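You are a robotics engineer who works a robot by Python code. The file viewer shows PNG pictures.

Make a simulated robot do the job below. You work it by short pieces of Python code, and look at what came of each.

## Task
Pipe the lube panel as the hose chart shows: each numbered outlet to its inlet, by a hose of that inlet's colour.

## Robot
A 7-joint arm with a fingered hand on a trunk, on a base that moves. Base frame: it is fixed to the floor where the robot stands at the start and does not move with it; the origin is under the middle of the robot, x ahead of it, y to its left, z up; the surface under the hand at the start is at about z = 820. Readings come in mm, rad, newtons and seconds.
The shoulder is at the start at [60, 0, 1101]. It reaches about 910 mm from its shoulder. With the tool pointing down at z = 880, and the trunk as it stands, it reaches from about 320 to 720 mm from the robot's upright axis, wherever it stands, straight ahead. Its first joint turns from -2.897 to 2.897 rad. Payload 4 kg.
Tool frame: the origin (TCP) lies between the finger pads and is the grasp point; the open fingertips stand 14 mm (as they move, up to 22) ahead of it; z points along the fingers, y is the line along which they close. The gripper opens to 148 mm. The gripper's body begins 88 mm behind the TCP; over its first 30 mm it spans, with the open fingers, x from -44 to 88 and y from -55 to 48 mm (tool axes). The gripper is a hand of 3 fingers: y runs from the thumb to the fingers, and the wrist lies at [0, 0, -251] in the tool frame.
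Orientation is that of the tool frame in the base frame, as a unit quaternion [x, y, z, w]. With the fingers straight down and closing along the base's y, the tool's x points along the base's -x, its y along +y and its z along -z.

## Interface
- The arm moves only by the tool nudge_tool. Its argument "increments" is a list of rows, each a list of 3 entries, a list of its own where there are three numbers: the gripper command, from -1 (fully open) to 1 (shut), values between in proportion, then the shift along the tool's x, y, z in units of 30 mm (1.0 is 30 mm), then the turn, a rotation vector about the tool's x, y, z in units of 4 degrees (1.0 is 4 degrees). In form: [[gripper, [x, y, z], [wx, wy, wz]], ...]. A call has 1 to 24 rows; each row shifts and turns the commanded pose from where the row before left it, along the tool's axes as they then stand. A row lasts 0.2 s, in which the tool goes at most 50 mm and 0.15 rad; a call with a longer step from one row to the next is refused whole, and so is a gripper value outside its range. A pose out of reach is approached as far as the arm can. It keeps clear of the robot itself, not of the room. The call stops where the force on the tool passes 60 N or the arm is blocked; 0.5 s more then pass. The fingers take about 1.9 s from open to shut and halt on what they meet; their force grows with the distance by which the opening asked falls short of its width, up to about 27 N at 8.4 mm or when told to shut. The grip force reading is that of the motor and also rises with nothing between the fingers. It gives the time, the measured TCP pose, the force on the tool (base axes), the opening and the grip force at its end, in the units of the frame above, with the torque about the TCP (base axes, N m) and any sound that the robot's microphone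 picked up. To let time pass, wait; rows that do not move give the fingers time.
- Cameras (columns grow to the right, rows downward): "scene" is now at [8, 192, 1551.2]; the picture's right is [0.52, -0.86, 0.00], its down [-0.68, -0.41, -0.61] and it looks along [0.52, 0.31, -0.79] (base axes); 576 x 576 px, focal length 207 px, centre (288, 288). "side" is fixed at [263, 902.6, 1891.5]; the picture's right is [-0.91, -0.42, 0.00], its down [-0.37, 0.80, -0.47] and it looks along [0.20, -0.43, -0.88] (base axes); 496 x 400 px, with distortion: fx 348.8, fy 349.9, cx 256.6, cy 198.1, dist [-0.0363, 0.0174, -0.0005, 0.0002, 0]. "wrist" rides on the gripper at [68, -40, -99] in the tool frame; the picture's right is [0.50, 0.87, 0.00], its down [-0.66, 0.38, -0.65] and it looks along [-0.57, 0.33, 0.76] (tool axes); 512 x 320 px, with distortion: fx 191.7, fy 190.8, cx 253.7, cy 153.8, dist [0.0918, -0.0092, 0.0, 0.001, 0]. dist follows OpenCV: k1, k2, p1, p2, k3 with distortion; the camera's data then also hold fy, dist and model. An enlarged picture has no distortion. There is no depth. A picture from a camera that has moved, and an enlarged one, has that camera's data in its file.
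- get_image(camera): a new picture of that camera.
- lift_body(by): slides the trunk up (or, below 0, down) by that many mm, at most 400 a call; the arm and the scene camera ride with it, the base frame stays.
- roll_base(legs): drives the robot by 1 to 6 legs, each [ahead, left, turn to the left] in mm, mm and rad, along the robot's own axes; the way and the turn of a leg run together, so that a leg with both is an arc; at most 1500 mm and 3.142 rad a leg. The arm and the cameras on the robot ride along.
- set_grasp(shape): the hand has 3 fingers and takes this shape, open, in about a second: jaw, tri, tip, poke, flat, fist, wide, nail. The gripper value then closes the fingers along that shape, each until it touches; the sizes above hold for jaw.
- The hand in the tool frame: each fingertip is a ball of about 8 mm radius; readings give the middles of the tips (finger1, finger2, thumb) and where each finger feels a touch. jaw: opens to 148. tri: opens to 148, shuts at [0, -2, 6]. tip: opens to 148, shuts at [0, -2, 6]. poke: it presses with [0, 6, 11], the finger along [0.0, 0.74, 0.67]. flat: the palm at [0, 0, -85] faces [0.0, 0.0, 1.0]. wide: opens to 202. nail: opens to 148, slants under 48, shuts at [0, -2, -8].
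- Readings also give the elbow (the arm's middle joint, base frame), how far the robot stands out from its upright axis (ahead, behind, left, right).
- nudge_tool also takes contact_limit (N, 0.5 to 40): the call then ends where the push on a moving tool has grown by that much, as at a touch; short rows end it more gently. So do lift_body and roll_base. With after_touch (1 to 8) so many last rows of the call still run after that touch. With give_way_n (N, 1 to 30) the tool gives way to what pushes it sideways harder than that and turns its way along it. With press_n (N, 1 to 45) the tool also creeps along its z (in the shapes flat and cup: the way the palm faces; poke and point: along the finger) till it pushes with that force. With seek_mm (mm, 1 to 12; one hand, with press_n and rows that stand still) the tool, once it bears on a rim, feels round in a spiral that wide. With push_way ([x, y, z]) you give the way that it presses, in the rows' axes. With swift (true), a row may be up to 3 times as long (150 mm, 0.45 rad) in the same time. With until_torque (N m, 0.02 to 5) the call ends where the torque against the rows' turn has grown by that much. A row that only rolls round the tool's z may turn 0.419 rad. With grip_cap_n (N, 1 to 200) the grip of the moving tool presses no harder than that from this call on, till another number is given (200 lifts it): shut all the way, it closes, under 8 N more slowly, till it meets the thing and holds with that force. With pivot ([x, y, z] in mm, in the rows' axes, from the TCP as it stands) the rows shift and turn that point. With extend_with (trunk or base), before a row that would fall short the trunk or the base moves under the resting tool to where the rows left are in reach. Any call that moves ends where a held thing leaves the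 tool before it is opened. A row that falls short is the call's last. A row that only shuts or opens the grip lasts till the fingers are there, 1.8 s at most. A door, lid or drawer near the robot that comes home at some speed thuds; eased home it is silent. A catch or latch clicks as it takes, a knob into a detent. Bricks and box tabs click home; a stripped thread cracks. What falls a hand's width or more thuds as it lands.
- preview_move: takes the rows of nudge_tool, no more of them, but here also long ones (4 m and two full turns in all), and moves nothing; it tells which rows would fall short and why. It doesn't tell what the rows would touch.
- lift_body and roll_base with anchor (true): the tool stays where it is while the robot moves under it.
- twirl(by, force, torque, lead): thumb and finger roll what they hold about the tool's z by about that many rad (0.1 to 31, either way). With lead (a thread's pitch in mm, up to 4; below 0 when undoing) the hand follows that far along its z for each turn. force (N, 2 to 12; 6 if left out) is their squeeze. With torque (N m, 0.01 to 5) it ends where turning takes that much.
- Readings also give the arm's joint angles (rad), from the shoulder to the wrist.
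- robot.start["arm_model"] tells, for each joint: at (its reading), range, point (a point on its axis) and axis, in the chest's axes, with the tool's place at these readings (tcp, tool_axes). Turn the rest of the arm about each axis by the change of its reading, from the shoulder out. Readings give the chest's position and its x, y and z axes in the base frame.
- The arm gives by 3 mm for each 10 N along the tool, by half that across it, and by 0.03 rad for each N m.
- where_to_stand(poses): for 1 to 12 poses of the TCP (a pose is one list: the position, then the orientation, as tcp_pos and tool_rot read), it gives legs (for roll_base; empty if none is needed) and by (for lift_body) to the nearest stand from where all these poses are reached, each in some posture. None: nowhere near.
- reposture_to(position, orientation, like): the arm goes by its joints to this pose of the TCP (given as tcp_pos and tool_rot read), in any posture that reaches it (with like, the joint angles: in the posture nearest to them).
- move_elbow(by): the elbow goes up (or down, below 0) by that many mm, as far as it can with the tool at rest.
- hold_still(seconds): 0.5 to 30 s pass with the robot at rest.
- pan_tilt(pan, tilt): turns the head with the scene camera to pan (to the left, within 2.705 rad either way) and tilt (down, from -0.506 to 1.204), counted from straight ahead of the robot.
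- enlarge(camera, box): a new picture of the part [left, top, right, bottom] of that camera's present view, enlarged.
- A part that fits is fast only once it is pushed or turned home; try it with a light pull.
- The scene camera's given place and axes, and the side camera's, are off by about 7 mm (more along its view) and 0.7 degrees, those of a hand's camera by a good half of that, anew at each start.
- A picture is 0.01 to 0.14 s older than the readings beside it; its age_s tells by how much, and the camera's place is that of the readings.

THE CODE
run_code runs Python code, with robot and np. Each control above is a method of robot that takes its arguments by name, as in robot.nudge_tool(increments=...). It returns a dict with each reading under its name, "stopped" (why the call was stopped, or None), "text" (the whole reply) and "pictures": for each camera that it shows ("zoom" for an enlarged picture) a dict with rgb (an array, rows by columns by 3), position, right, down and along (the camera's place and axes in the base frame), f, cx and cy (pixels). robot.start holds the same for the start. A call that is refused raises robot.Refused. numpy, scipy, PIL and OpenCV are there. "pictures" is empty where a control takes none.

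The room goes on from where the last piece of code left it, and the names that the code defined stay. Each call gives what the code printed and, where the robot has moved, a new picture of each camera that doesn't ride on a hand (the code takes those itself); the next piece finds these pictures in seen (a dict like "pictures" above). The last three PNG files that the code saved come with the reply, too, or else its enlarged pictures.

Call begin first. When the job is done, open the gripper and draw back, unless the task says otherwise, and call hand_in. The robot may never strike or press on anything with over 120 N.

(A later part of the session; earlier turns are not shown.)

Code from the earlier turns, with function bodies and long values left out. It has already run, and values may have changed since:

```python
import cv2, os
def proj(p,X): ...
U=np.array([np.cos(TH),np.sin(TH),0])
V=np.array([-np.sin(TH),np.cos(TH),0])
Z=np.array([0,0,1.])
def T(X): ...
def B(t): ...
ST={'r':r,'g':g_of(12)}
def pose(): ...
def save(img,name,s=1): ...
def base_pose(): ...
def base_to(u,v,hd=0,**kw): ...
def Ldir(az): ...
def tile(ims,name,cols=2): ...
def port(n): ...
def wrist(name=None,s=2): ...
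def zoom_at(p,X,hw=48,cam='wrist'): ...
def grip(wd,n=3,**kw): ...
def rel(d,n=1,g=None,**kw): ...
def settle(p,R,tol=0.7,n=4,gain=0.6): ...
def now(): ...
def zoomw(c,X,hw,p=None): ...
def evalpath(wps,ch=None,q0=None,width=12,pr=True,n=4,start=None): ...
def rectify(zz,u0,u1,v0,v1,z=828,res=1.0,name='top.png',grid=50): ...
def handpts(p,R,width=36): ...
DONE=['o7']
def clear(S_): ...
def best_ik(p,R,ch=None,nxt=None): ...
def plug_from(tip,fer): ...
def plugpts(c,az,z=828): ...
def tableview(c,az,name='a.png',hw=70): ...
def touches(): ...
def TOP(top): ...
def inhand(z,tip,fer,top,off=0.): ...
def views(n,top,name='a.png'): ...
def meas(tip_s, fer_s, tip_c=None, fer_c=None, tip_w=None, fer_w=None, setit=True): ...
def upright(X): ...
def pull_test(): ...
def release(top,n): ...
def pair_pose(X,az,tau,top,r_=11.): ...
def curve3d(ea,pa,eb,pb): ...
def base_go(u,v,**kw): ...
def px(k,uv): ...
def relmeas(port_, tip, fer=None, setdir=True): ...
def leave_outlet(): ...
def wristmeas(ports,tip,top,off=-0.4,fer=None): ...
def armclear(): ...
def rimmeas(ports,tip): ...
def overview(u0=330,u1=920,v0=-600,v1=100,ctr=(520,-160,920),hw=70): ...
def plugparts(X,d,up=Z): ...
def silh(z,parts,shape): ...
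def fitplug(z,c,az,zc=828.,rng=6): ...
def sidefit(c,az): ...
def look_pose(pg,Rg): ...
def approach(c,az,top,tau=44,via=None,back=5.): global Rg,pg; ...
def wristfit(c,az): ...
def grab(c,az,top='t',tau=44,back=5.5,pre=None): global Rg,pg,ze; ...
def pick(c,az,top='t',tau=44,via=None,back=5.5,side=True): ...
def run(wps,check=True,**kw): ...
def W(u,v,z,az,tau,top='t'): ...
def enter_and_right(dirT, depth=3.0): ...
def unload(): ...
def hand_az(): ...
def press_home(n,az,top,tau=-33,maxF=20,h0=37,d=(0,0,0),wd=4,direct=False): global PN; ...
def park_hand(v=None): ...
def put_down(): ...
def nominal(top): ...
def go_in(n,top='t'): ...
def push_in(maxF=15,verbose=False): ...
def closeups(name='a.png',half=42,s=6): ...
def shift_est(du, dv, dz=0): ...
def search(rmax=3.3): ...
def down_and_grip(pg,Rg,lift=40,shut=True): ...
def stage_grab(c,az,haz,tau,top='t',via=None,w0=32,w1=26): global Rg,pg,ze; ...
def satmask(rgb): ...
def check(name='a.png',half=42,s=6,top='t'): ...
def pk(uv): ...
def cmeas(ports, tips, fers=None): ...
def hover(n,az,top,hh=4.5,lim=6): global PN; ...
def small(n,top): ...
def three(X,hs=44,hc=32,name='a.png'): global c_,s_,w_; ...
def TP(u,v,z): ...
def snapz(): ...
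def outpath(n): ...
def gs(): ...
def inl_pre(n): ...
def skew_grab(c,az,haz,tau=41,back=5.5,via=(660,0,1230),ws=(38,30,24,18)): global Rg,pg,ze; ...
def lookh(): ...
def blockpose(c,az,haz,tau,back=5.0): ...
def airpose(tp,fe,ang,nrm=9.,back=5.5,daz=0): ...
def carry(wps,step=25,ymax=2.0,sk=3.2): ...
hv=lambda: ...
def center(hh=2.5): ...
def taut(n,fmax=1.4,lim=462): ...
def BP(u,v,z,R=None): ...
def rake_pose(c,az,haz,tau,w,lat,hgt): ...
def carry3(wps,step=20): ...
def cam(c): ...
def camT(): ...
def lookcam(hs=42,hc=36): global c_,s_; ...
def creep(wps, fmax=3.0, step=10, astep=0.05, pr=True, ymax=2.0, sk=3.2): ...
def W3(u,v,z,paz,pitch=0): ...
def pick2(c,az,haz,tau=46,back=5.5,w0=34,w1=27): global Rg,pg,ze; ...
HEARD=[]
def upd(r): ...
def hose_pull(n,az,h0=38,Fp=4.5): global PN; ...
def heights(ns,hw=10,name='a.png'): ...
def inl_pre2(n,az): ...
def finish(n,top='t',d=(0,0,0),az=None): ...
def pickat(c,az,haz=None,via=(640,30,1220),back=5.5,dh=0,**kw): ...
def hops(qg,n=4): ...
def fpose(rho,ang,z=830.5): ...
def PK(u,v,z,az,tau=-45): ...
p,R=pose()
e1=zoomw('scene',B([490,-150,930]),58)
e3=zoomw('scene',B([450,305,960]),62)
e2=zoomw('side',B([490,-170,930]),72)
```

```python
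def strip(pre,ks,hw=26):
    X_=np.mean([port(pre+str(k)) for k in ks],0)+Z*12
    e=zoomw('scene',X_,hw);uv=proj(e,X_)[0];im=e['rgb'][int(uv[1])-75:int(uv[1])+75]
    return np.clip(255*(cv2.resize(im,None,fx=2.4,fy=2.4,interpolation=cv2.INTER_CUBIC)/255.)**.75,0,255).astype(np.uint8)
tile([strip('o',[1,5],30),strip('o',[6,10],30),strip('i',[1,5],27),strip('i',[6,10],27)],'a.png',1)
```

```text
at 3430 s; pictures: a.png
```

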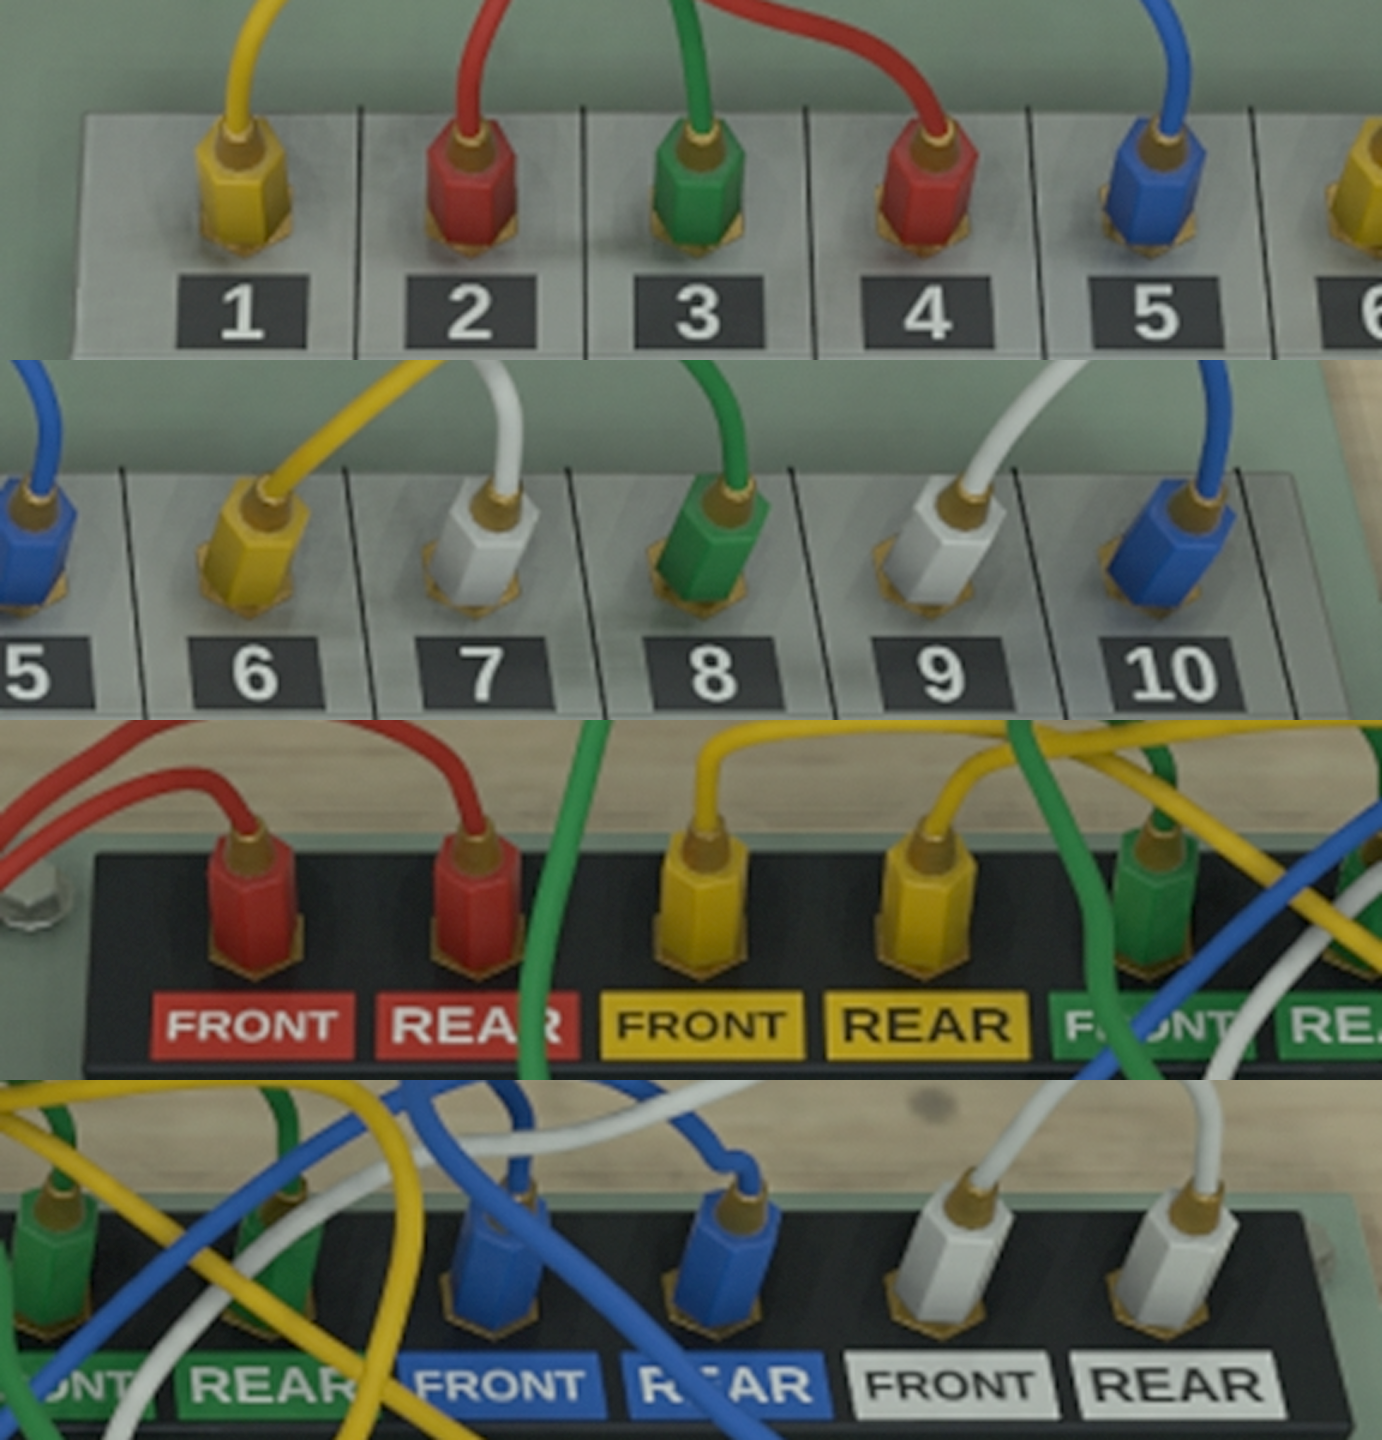

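```python
v=T(port('o8'))[1];L=Ldir(178)
base_to(-10,v-385);upd(robot.pan_tilt(pan=0.5,tilt=0.95));grip(15,1,grip_cap_n=200)
p1,R1=pair_pose(port('o8')+Z*42+L*45,178,-40,'t',10.)
path=[W(340,base_pose()[0][1]-50,1280,230,0),W(290,v-60,1190,190,-15),(p1-U*50+Z*70,R1),(p1-U*25+Z*5,R1),(p1,R1)]
q,m,e=evalpath(path,width=15)
if e<2:
    creep(path,step=22,astep=.12,ymax=99,sk=99);now();w_=wrist()
    ims=[zoom_at(w_,port(n)+Z*12,44) for n in('o7','o8','o9')];tile(ims+[w_],'a.png',2)
```

```text
base (array([ -12.74, -638.31, 1150.5 ]), np.float64(-0.3900540263497267)) None [231.2, -594.9, 0.384]
[ 340. -688. 1280.] [ 0.12 -0.18 -0.03  1.73 -0.01  1.59 -1.03] m 0.37 e 0.0 {}
[ 290. -311. 1190.] [-0.72  0.02  0.34  1.83 -0.23  1.14  0.97] m 0.54 e 0.0 {}
[ 292. -249.  985.] [-1.37  0.5  -0.01  2.05 -1.09  0.79  2.27] m 0.49 e 0.0 {}
[ 317. -249.  920.] [-1.31  0.68 -0.    2.03 -1.27  0.71  2.46] m 0.52 e 0.1 {}
[ 342. -249.  915.] [-1.25  0.7  -0.    2.   -1.31  0.69  2.44] m 0.55 e 0.1 {}
[ 339. -687. 1280.] [0.6 1.  0.8] w 16.0 thumb [ -0.4 -15.1   5.6] skew -1.3
[ 289. -310. 1189.] [-0.6  0.  -0.2] w 16.0 thumb [ -0.4 -15.1   5.6] skew -1.3
[ 292. -248.  983.] [-0.1 -0.2  0.2] w 16.0 thumb [ -0.4 -15.1   5.6] skew -1.3
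[ 316. -247.  919.] [ 0.7  0.3 -0.2] w 16.0 thumb [ -0.4 -15.1   5.6] skew -1.3
[ 343. -251.  913.] [-0.2 -0.   0.6] w 16.0 thumb [ -0.4 -15.1   5.6] skew -1.3
at 3456 s; pictures: scene, side, a.png
```

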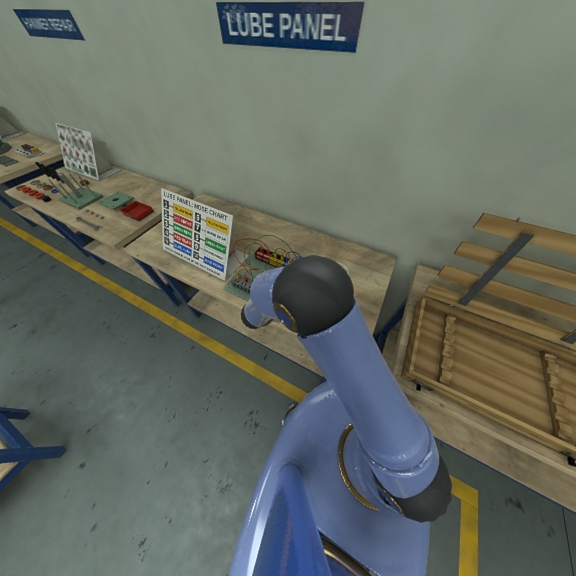

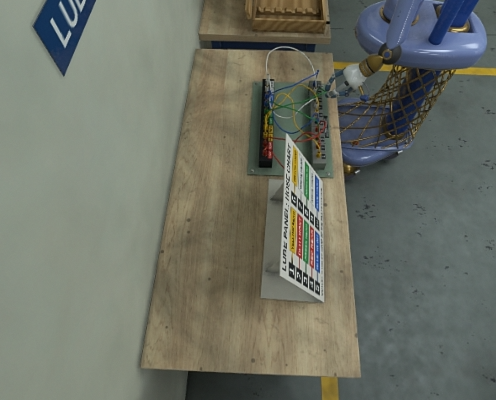

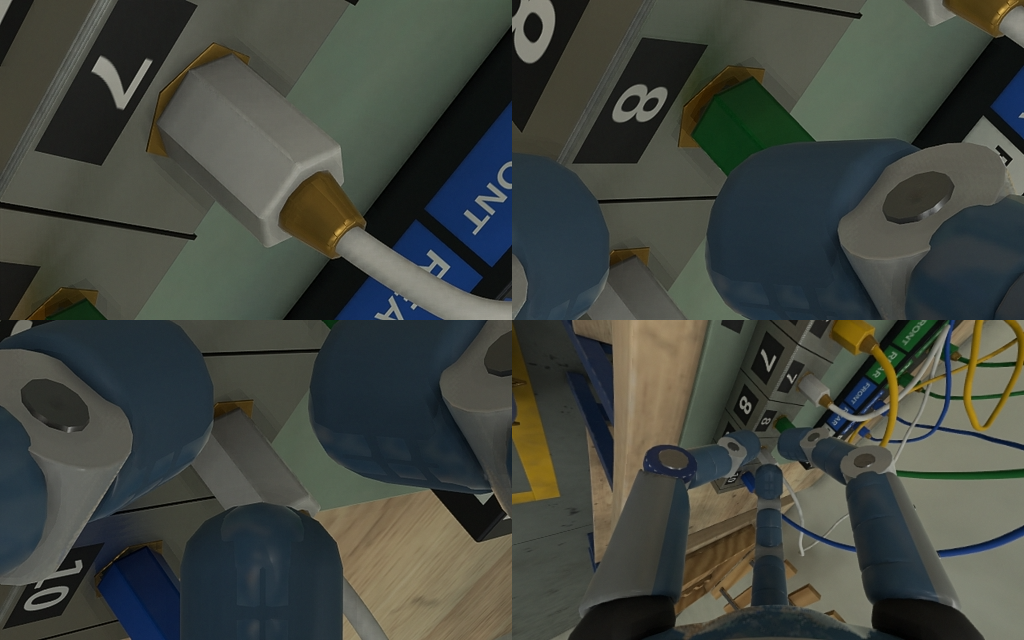

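```python
z7=ims[0];p,R=pose();creep([(p-V*38,R)],step=10,ymax=99,sk=99);settle(p-V*38,R,tol=.8);now();w_=wrist();z8=zoom_at(w_,port('o8')+Z*12,44)
path=[W(315,v-50,915,178,-50),W(318,v-70,890,178,-68)]
q,m,e=evalpath(path,width=15)
if e<2:
    creep(path,step=10,astep=.06,ymax=99,sk=99);now();w_=wrist();print(camT())
    lo=[zoom_at(w_,port(n)+Z*12,44) for n in('o7','o8')]
    tile([z7,z8]+lo+[w_],'a.png',2)
```

```text
[ 344. -289.  917.] [ 0.   0.5 -0.1] w 16.0 thumb [ -0.4 -15.1   5.6] skew -1.3
[ 315. -301.  915.] [-1.36  0.7  -0.    2.22 -1.56  0.85  2.85] m 0.16 e 0.1 {}
[ 318. -321.  890.] [-0.77  1.21  0.71  2.19 -1.99  1.84  3.  ] m 0.01 e 0.6 {}
[ 317. -300.  916.] [ 0.5 -0.2  0. ] w 16.0 thumb [ -0.4 -15.1   5.6] skew -1.3
[ 317. -321.  890.] [-0.1  0.4  0.4] w 16.0 thumb [ -0.4 -15.1   5.6] skew -1.3
[ 211.61 -250.62  890.4 ]
at 3464 s; pictures: scene, side, a.png
```

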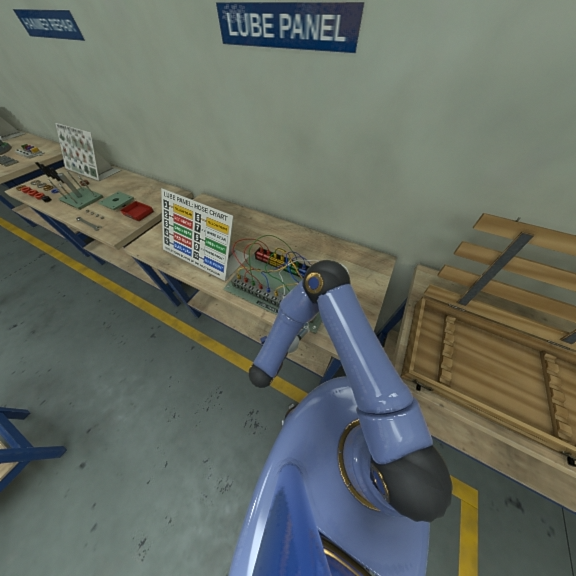

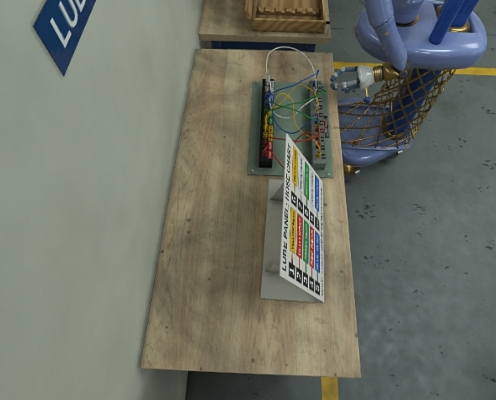

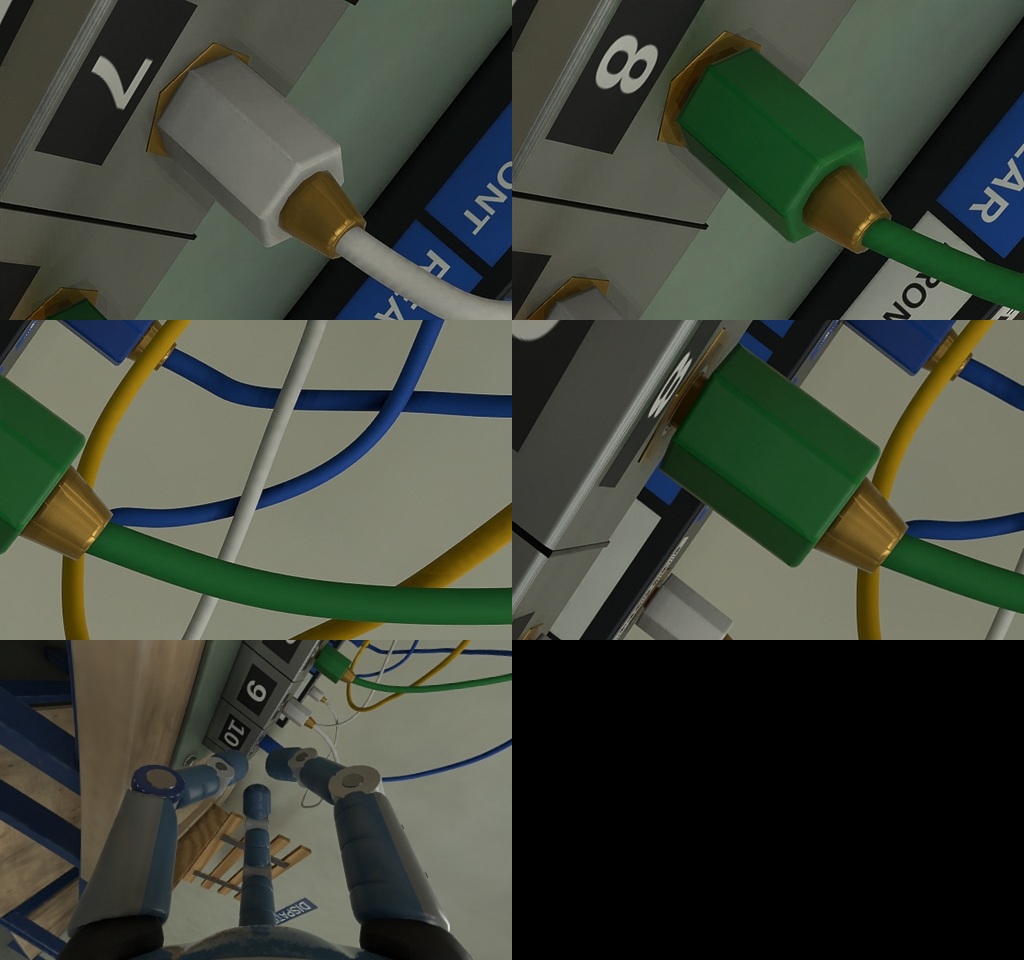

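```python
def lowview(n,hw=26):
    w_=wrist();z=zoom_at(w_,port(n)+Z*6,hw);im=z['rgb'];a,b=proj(z,[port(n),port(n)+Z*10]);d=b-a
    ang=np.degrees(np.arctan2(d[0],-d[1]));sc=90/np.linalg.norm(d)
    M=cv2.getRotationMatrix2D((float(a[0]),float(a[1])),ang,sc);M[:,2]+=np.array([150,330])-a
    o=cv2.warpAffine(im,M,(300,400),flags=cv2.INTER_CUBIC);o=np.clip(255*(o/255.)**.65,0,255).astype(np.uint8);cv2.putText(o,n,(5,25),0,.8,(255,0,255),2);return o
ims=[lowview('o9',40)];p,R=pose()
creep([(p+V*22,R)],step=10,ymax=99,sk=99,pr=False);now();ims.append(lowview('o8',44))
creep([(p+V*60,R)],step=10,ymax=99,sk=99,pr=False);now();ims.append(lowview('o7',44))
tile(ims,'a.png',3);print(ST['r']['joint angles'])
```

```text
[-0.845, 1.227, 0.717, 2.0, -1.974, 1.798, 2.864]
at 3468 s; pictures: scene, side, a.png
```

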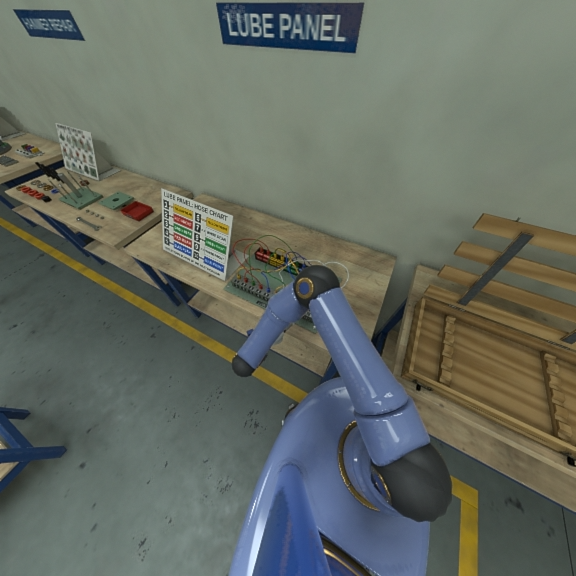

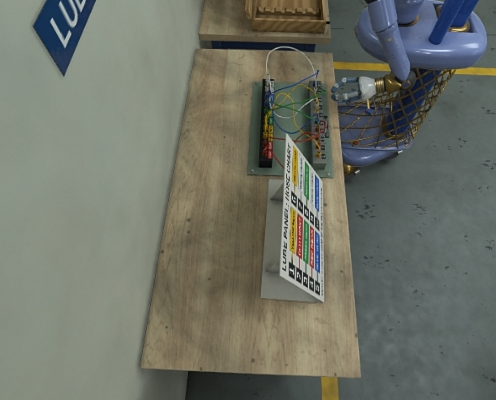

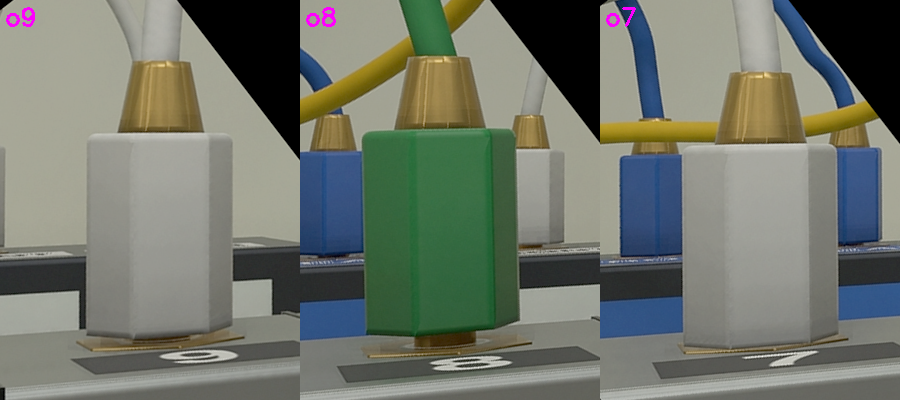

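```python
def sweep(ks,z=887):
    out={}
    for k in ks:
        vk=T(port('o%d'%k))[1];bv=base_pose()[0][1]
        if abs(bv-(vk-400))>45: base_to(-12,vk-400+(30 if ks[-1]<ks[0] else -30))
        ok=creep([W(318,vk-30,z,178,-68)],step=15,ymax=99,sk=99,pr=False)
        if not ok: break
        now()
        out['o%d'%k]=lowview('o%d'%k,44);out['i%d'%k]=lowview('i%d'%k,44)
    return out
SW=sweep([10,9,8,7,6,5,4,3,2,1])
tile([SW['o%d'%k][100:] for k in range(1,11)],'a.png',5);tile([SW['i%d'%k][100:] for k in range(1,11)],'b.png',5)
```

```text
base (array([ -12.79, -698.26, 1150.6 ]), np.float64(0.056839615996246984)) None [255.9, -649.4, 0.393]
base (array([ -12.45, -617.76, 1150.2 ]), np.float64(-0.04849730688880949)) None [229.4, -576.3, 0.394]
base (array([ -11.71, -505.17, 1150.  ]), np.float64(-0.14105744183523708)) None [184.4, -472.9, 0.384]
base (array([ -11.84, -393.63, 1148.8 ]), np.float64(0.09298124810494751)) None [143.2, -365.4, 0.399]
at 3497 s; pictures: scene, side, a.png, b.png
```

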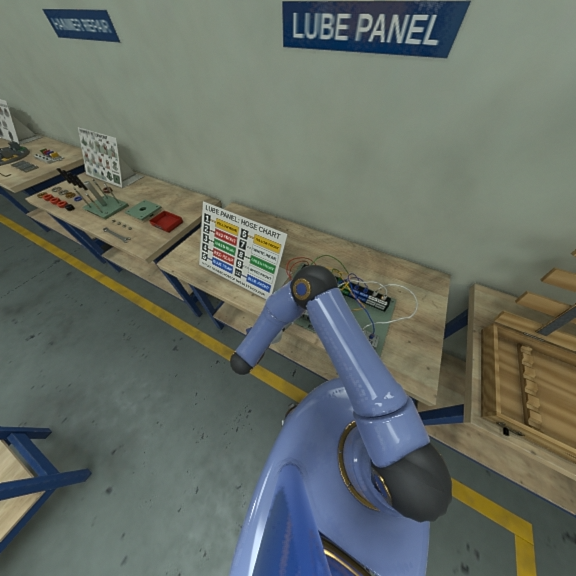

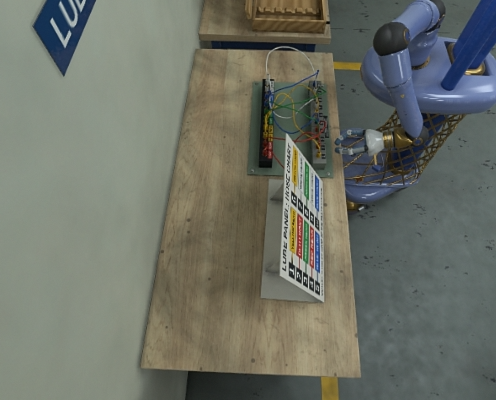

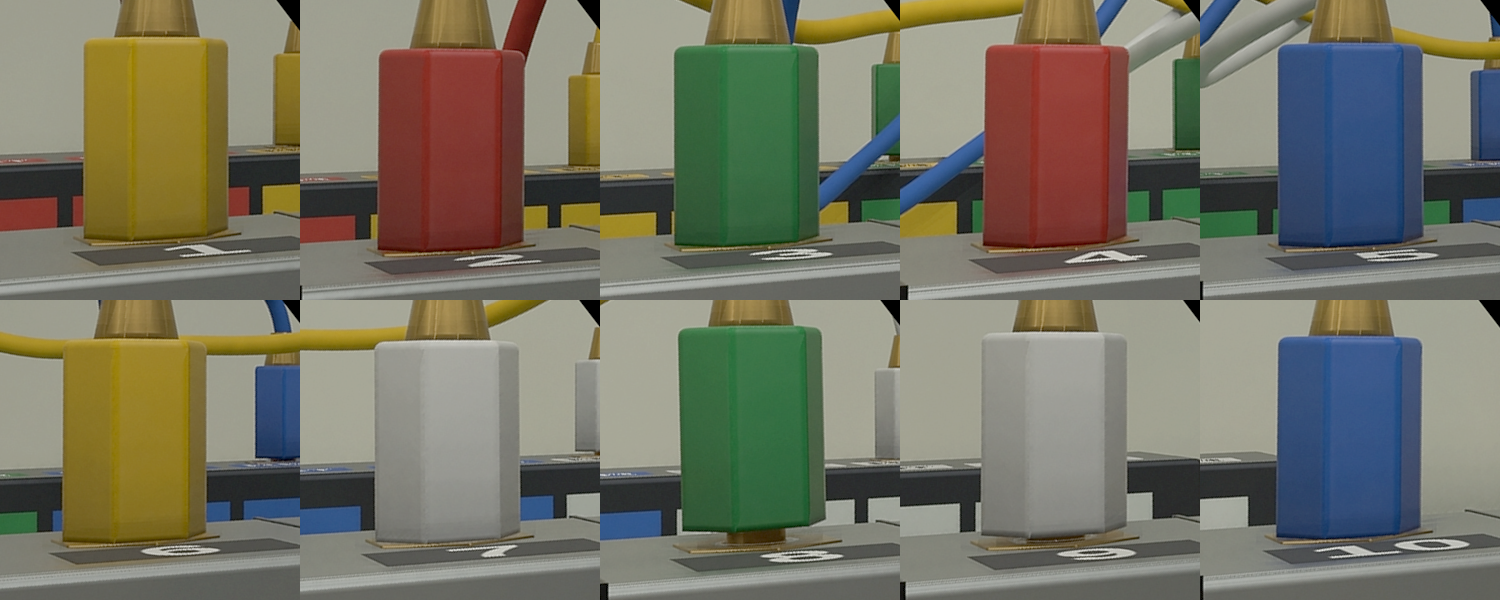

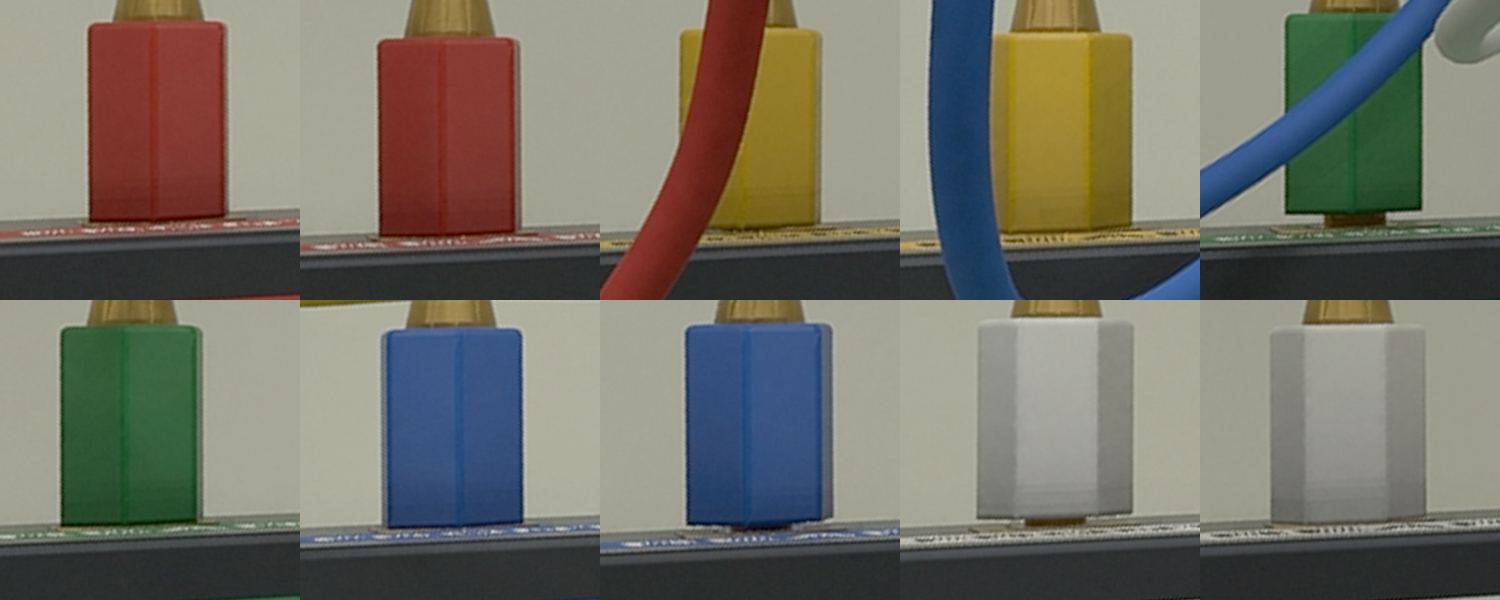

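```python
def reseat(n,az,maxF=16):
    L=Ldir(az);k=len(DONE)
    s=press_home(n,az,'t',h0=38,maxF=maxF);del DONE[k:]
    if not s:
        unload();rel(Z*3,1);grip(15,2);rel(L*20+Z*8,3)
    print(n,'snap' if s else 'no new snap',T(ST['r']['ft_force']),HEARD[-1])
creep([W(310,-30,925,178,-45)],step=12,astep=.07,ymax=99,sk=99)
v=T(port('o8'))[1];base_to(-10,v-400);grip(15,1,grip_cap_n=200)
p1,R1=pair_pose(port('o8')+Z*42+Ldir(178)*45,178,-33,'t',10.)
creep([W(315,v,925,178,-38),(p1,R1)],step=15,astep=.07,ymax=99,sk=99)
reseat('o8',178)
p1,R1=pair_pose(port('o9')+Z*42+Ldir(178)*45,178,-33,'t',10.)
creep([(pose()[0]-U*20,pose()[1]),(p1,R1)],step=12,ymax=99,sk=99)
reseat('o9',178)
creep([(pose()[0]-U*35,pose()[1])],step=12,ymax=99,sk=99)
creep([W(315,-300,915,178,-50)],step=12,ymax=99,sk=99)
S2=sweep([9,8]);tile([S2['o8'][100:],S2['o9'][100:]],'a.png',2)
```

```text
[311. -29. 924.] [-0.1  0.9 -0.9] w 16.0 thumb [ -0.4 -15.1   5.6] skew -1.3
base (array([ -10.89, -652.39, 1147.2 ]), np.float64(0.2750098774366608)) None [238.8, -608.4, 0.397]
[ 316. -251.  925.] [ 0.5 -0.  -0.3] w 16.0 thumb [ -0.4 -15.1   5.6] skew -1.3
[ 342. -248.  916.] [ 0.  -0.4 -0.3] w 16.0 thumb [ -0.4 -15.1   5.6] skew -1.3
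(array([0.1, 1.8, 0.8]), np.float64(0.3)) [ 0.27 -0.65  0.1 ]
37.8:2.2 36.8:3.1 35.4:2.9 35.4:5.4 34.4:4.5 34.0:3.8 30.8:3.8 28.9:5.7 29.2:7.2 29.1:8.8 27.9:8.9 27.8:10.6 27.1:14.8 26.9:15.5 27.0:19.6 [-2.76 -0.91 19.6 ]
  tips [[8.7, 6.2, 6.4], [-8.8, 6.0, 5.5], [-0.1, -9.8, 5.9]] touch [[6.0, 4.0, 10.7], [-6.2, 3.8, 10.8], None] []
o8 no new snap [-0.28  0.11 -1.  ] (3397.6, 'snap')
[ 345. -248.  910.] [ 0.7  0.6 -1. ] w 14.9 thumb [ -0.3 -14.9   5.8] skew 0.0
[ 342. -286.  916.] [ 0.3 -0.4 -0.5] w 14.9 thumb [ -0.3 -14.9   5.8] skew 0.0
(array([ 0. , -0.6,  0.5]), np.float64(0.4)) [-0.1 -0.5  0.4]
38.4:2.7 37.2:2.6 36.4:4.0 35.4:4.4 32.8:3.7 31.2:3.3 29.9:4.1 29.3:4.9 27.5:7.2 28.1:9.4 28.0:9.4 27.2:10.9 26.9:15.1 27.1:18.8 [-1.7 -0.7 18.8]
  tips [[8.3, 5.0, 5.4], [-9.4, 5.1, 6.2], [0.2, -9.7, 5.8]] touch [[5.2, 4.9, 9.3], [-6.5, 4.5, 11.4], None] []
o9 no new snap [-0.28  0.11 -0.4 ] (3397.6, 'snap')
[ 332. -287.  911.] [0.  0.  0.1] w 16.0 thumb [  0.5 -14.6   5.9] skew 0.8
[ 313. -300.  915.] [ 0.3 -0.7  0. ] w 16.0 thumb [  0.5 -14.6   5.9] skew 0.8
at 3558 s; pictures: scene, side, a.png
```

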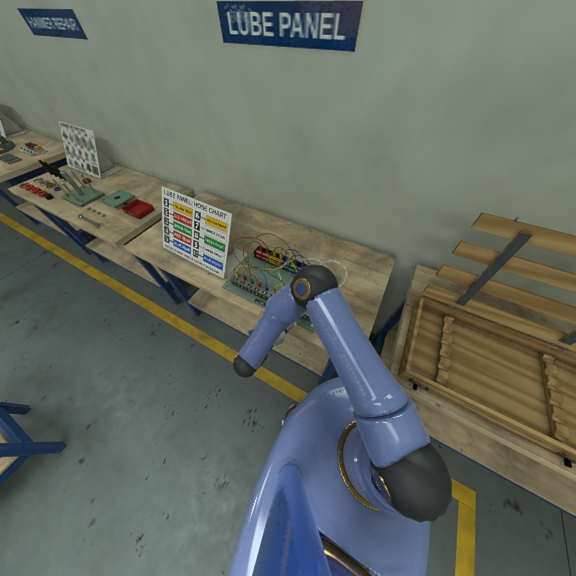

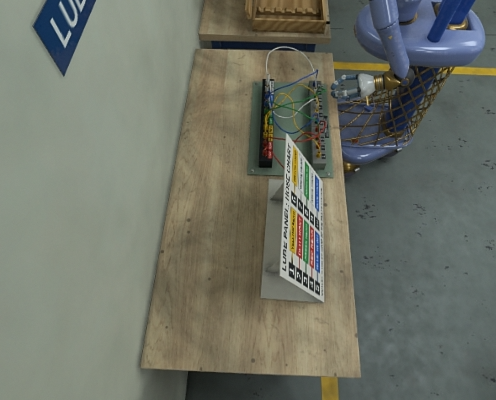

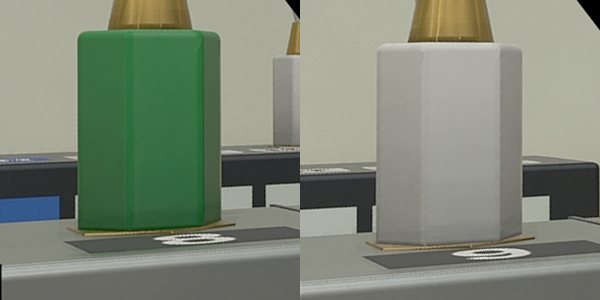

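```python
creep([W(305,-290,925,178,-45),W(282,-320,990,178,-35),W(290,-380,1190,190,-15),W(400,-640,1260,235,0)],step=22,astep=.1,ymax=99,sk=99)
def behind(n,az=-30,d=48,h=44): return pair_pose(port(n)+Z*h+Ldir(az)*d,az,-33,'t',10.)
v=T(port('i9'))[1];base_go(58,v-160);upd(robot.pan_tilt(pan=0.3,tilt=0.95))
path=[W(560,-430,1230,-100,0),W(675,v-70,1150,-75,0),W(678,v-50,1000,-55,-15),behind('i9',-34)]
q,m,e=evalpath(path,width=15)
if e<2.5 and creep(path,step=20,astep=.1,ymax=99,sk=99):
    reseat('i9',-32)
    if creep([behind('i9',-34,42),behind('i8',-34,42)],step=10,ymax=99,sk=99): reseat('i8',-32)
    creep([behind('i8',-36,48)],step=10,ymax=99,sk=99)
    three(T(port('i8'))+[0,0,40],26,24)
```

```text
[ 306. -289.  925.] [ 0.4 -0.5  0.1] w 16.0 thumb [  0.5 -14.6   5.9] skew 0.8
[ 282. -318.  989.] [ 0.5 -0.3  0.1] w 16.0 thumb [  0.5 -14.6   5.9] skew 0.8
[ 289. -381. 1190.] [-0.1 -0.1  0. ] w 16.0 thumb [  0.5 -14.6   5.9] skew 0.8
[ 401. -642. 1261.] [ 0.5 -0.6 -0.7] w 16.0 thumb [  0.5 -14.6   5.9] skew 0.8
base (array([  31.4 , -448.13, 1148.8 ]), np.float64(0.1930260857917672)) None [198.0, -403.1, 0.396]
base (array([  57.64, -448.28, 1147.7 ]), np.float64(0.03127965446743907)) None [226.8, -391.4, 0.395]
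[ 560. -430. 1230.] [ 0.14  0.25  0.23  1.39 -0.06  1.51 -1.31] m 0.48 e 0.0 {}
[ 675. -359. 1150.] [-0.16  0.67  0.    0.97 -0.    1.5  -1.67] m 0.51 e 0.1 {}
[ 678. -339. 1000.] [-0.09  0.9   0.    1.06  0.23  1.33 -2.16] m 0.58 e 0.2 {}
[ 631. -320.  918.] [-0.08  1.17 -0.    0.88  0.35  1.56 -2.55] m 0.45 e 0.4 {}
[ 559. -430. 1230.] [ 0.2  1.  -0.3] w 16.0 thumb [  0.5 -14.6   5.9] skew 0.8
[ 674. -357. 1151.] [-0.1  0.8  0.5] w 16.0 thumb [  0.5 -14.6   5.9] skew 0.8
[ 678. -338. 1000.] [ 0.8 -0.1  0.7] w 16.0 thumb [  0.5 -14.6   5.9] skew 0.8
[ 634. -319.  917.] [-0.1 -0.1 -0.3] w 16.0 thumb [  0.5 -14.6   5.9] skew 0.8
(array([0.1, 0.1, 0.4]), np.float64(0.4)) [-0.11 -1.04  1.  ]
37.5:2.6 35.0:4.4 35.0:5.4 33.4:5.9 32.8:5.9 31.4:4.8 30.9:4.9 29.3:5.1 29.0:7.9 26.7:7.6 26.2:11.1 26.1:12.2 25.9:14.3 25.2:17.6 [ 1.38  2.03 17.6 ]
  tips [[9.1, 4.9, 5.6], [-8.8, 5.2, 5.2], [0.0, -10.1, 5.8]] touch [[5.5, 4.9, 9.3], [-6.7, 5.0, 9.6], None] []
i9 no new snap [-0.46  0.73 -0.1 ] (3397.6, 'snap')
[ 626. -317.  916.] [-0.2 -0.4 -0.1] w 15.3 thumb [ -0.1 -15.2   6.7] skew -0.5
[ 626. -277.  919.] [ 0.8 -0.6 -0.5] w 15.3 thumb [ -0.1 -15.2   6.7] skew -0.5
(array([-0.8, -0.6,  0.3]), np.float64(0.3)) [-0.11  0.26  0.2 ]
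36.8:0.7 34.7:-0.5 34.3:-0.1 32.0:1.3 32.0:1.4 29.5:1.3 29.5:3.6 29.2:5.8 29.0:5.4 27.5:10.0 27.3:9.5 27.5:12.6 27.5:16.1 [ 1.6  0.2 16.1]
  tips [[9.4, 4.4, 6.3], [-9.8, 5.6, 5.6], [-0.5, -10.1, 6.4]] touch [[5.9, 6.1, 14.4], [-7.7, 5.0, 13.0], None] []
i8 no new snap [ 0.1 -0.8 -0.4] (3397.6, 'snap')
[ 631. -282.  916.] [ 0.3 -0.2  0.3] w 15.7 thumb [ -0.5 -15.8   6.6] skew -0.4
at 3633 s; pictures: scene, side, a.png
```

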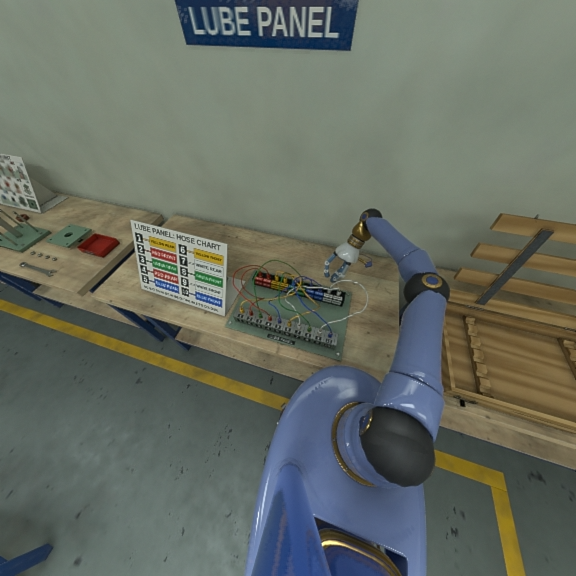

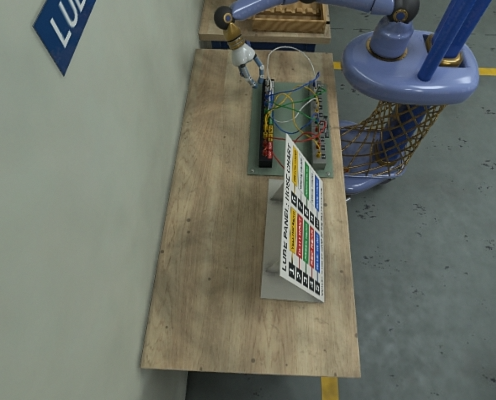

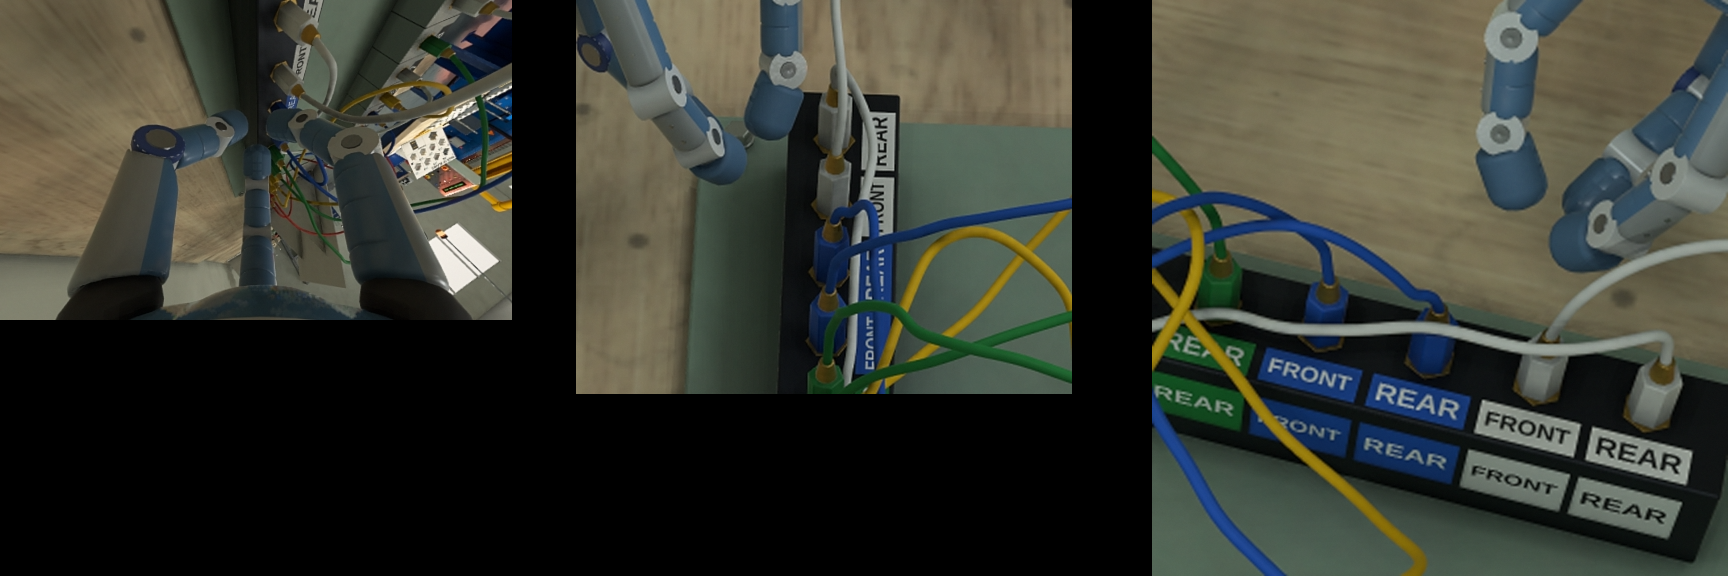

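```python
creep([W(660,-290,935,-45,-25),W(680,-270,1010,-50,-10)],step=15,ymax=99,sk=99)
v=T(port('i5'))[1];base_to(58,-350,anchor=True);base_to(58,-262,anchor=True)
path=[W(680,v-50,1000,-45,-12),W(650,v-28,935,-30,-28),behind('i5',-20,36),pair_pose(port('i5')+Z*42+Ldir(-13)*21,-13,-33,'t',10.)]
q,m,e=evalpath(path+[pair_pose(port('i5')+Z*27,-13,-33,'t',10.)],width=15)
if e<2.5 and creep(path,step=12,astep=.07,ymax=99,sk=99): three(T(port('i5'))+[0,0,40],24,22)
```

```text
[ 659. -291.  935.] [0.3 0.4 1. ] w 15.7 thumb [ -0.5 -15.8   6.6] skew -0.4
[ 681. -270. 1011.] [ 0.1 -0.2 -1.3] w 15.7 thumb [ -0.5 -15.8   6.6] skew -0.4
base (array([  57.57, -348.89, 1140.6 ]), np.float64(0.03127965446743907)) None [187.1, -300.4, 0.394]
base (array([  57.86, -260.9 , 1141.  ]), np.float64(0.03876756586880718)) None [150.9, -218.5, 0.392]
[ 680. -187. 1000.] [-0.06  0.89 -0.    1.04  0.16  1.35 -2.34] m 0.65 e 0.2 {}
[ 650. -165.  935.] [-0.06  1.15 -0.    0.82  0.26  1.59 -2.61] m 0.39 e 0.5 {}
[ 625. -151.  918.] [-0.1   1.21 -0.    0.78  0.24  1.68 -2.73] m 0.27 e 0.5 {}
[ 612. -143.  916.] [-0.13  1.18  0.01  0.84  0.19  1.66 -2.81] m 0.19 e 0.5 {'h_plugs': 12}
[ 591. -138.  901.] [-0.14  1.13  0.01  1.    0.19  1.55 -2.82] m 0.18 e 0.4 {'h_plugs': -2, 'h_iblock': 8}
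[ 679. -184.  998.] [ 0.6 -0.2  0.3] w 15.7 thumb [ -0.5 -15.8   6.6] skew -0.4
[ 650. -164.  934.] [-0.2 -0.   0.1] w 15.7 thumb [ -0.5 -15.8   6.6] skew -0.4
[ 624. -152.  920.] [ 0.6  0.4 -0.1] w 15.7 thumb [ -0.5 -15.8   6.6] skew -0.4
[ 612. -144.  914.] [ 1.1 -0.2 -0.9] w 15.7 thumb [ -0.5 -15.8   6.6] skew -0.4
at 3653 s; pictures: scene, side, a.png
```

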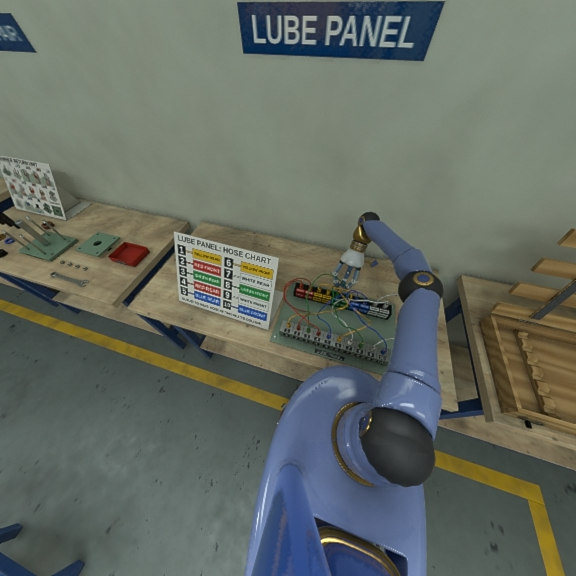

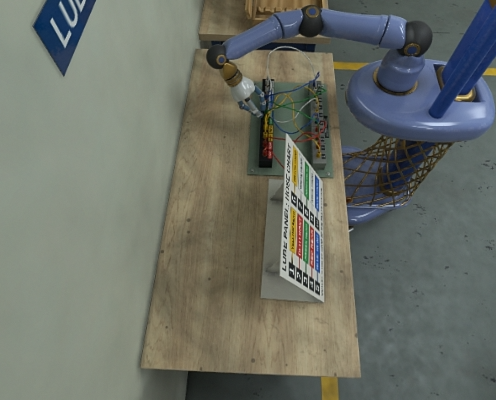

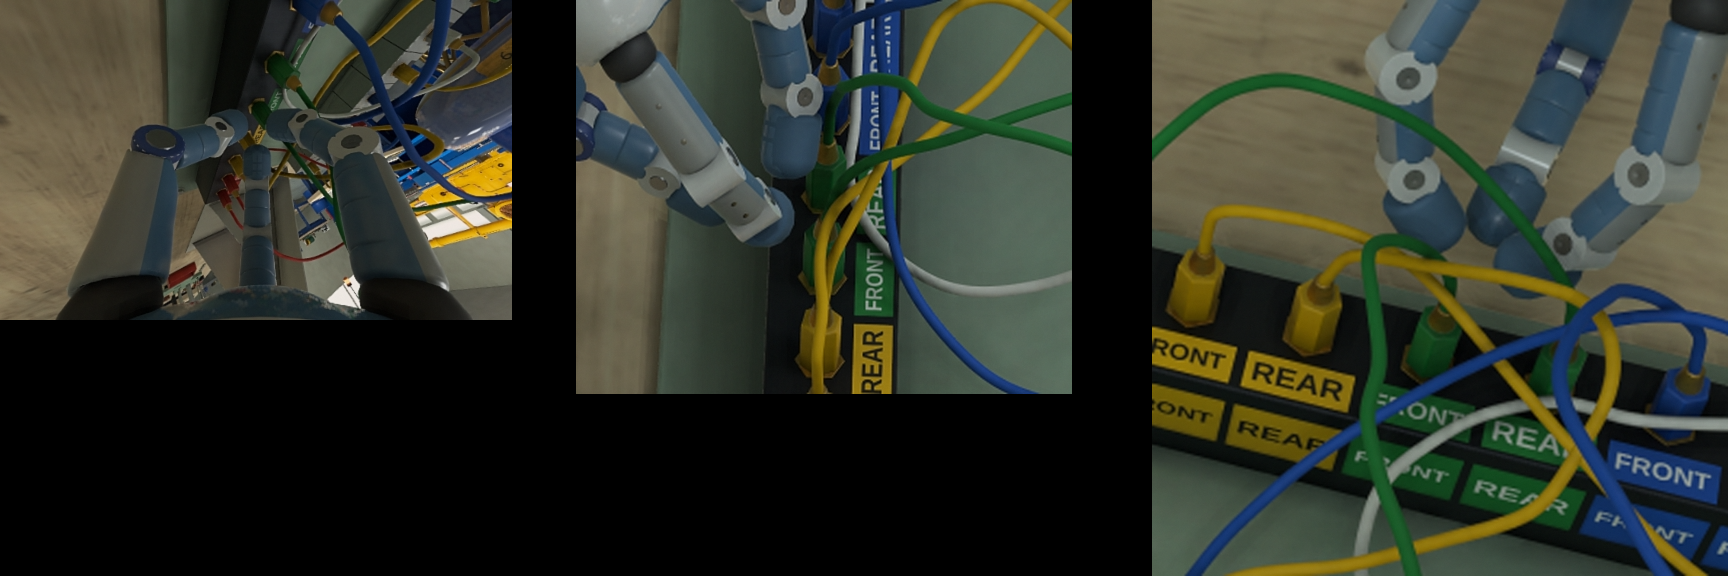

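```python
PN=port('i5');k=len(DONE)
s=press_home('i5',-13,'t',h0=38,maxF=13.5,direct=True);del DONE[k:]
if not s:
    unload();rel(Z*3,1);grip(15,2);rel(Ldir(-13)*20+Z*6,3)
creep([behind('i5',-22,40)],step=8,ymax=99,sk=99);now();print(s,HEARD[-1])
w_=wrist();z=zoom_at(w_,port('i5')+Z*10,44);s_=zoomw('side',port('i5')+Z*40,24);c_=zoomw('scene',port('i5')+Z*40,22);tile([z,s_,c_],'a.png',3)
```

```text
(array([-0.1, -0.9,  0.1]), np.float64(0.1)) [ 0.45  0.57 -0.3 ]
37.3:1.6 36.9:2.8 34.2:3.9 34.9:4.8 32.1:2.8 31.3:3.1 31.2:2.0 30.6:2.6 29.6:5.0 29.2:7.4 29.1:8.2 28.2:9.4 28.1:11.0 27.2:12.2 26.2:12.9 25.8:17.4 [ 1.48  1.23 17.4 ]
  tips [[8.3, 5.2, 6.3], [-8.7, 6.8, 5.7], [0.7, -10.3, 6.2]] touch [[5.0, 5.3, 10.0], [-6.6, 5.1, 10.3], None] []
[ 628. -156.  917.] [0.2 0.3 0.1] w 15.7 thumb [ -0.5 -15.4   5. ] skew -0.6
False (3397.6, 'snap')
at 3677 s; pictures: scene, side, a.png
```

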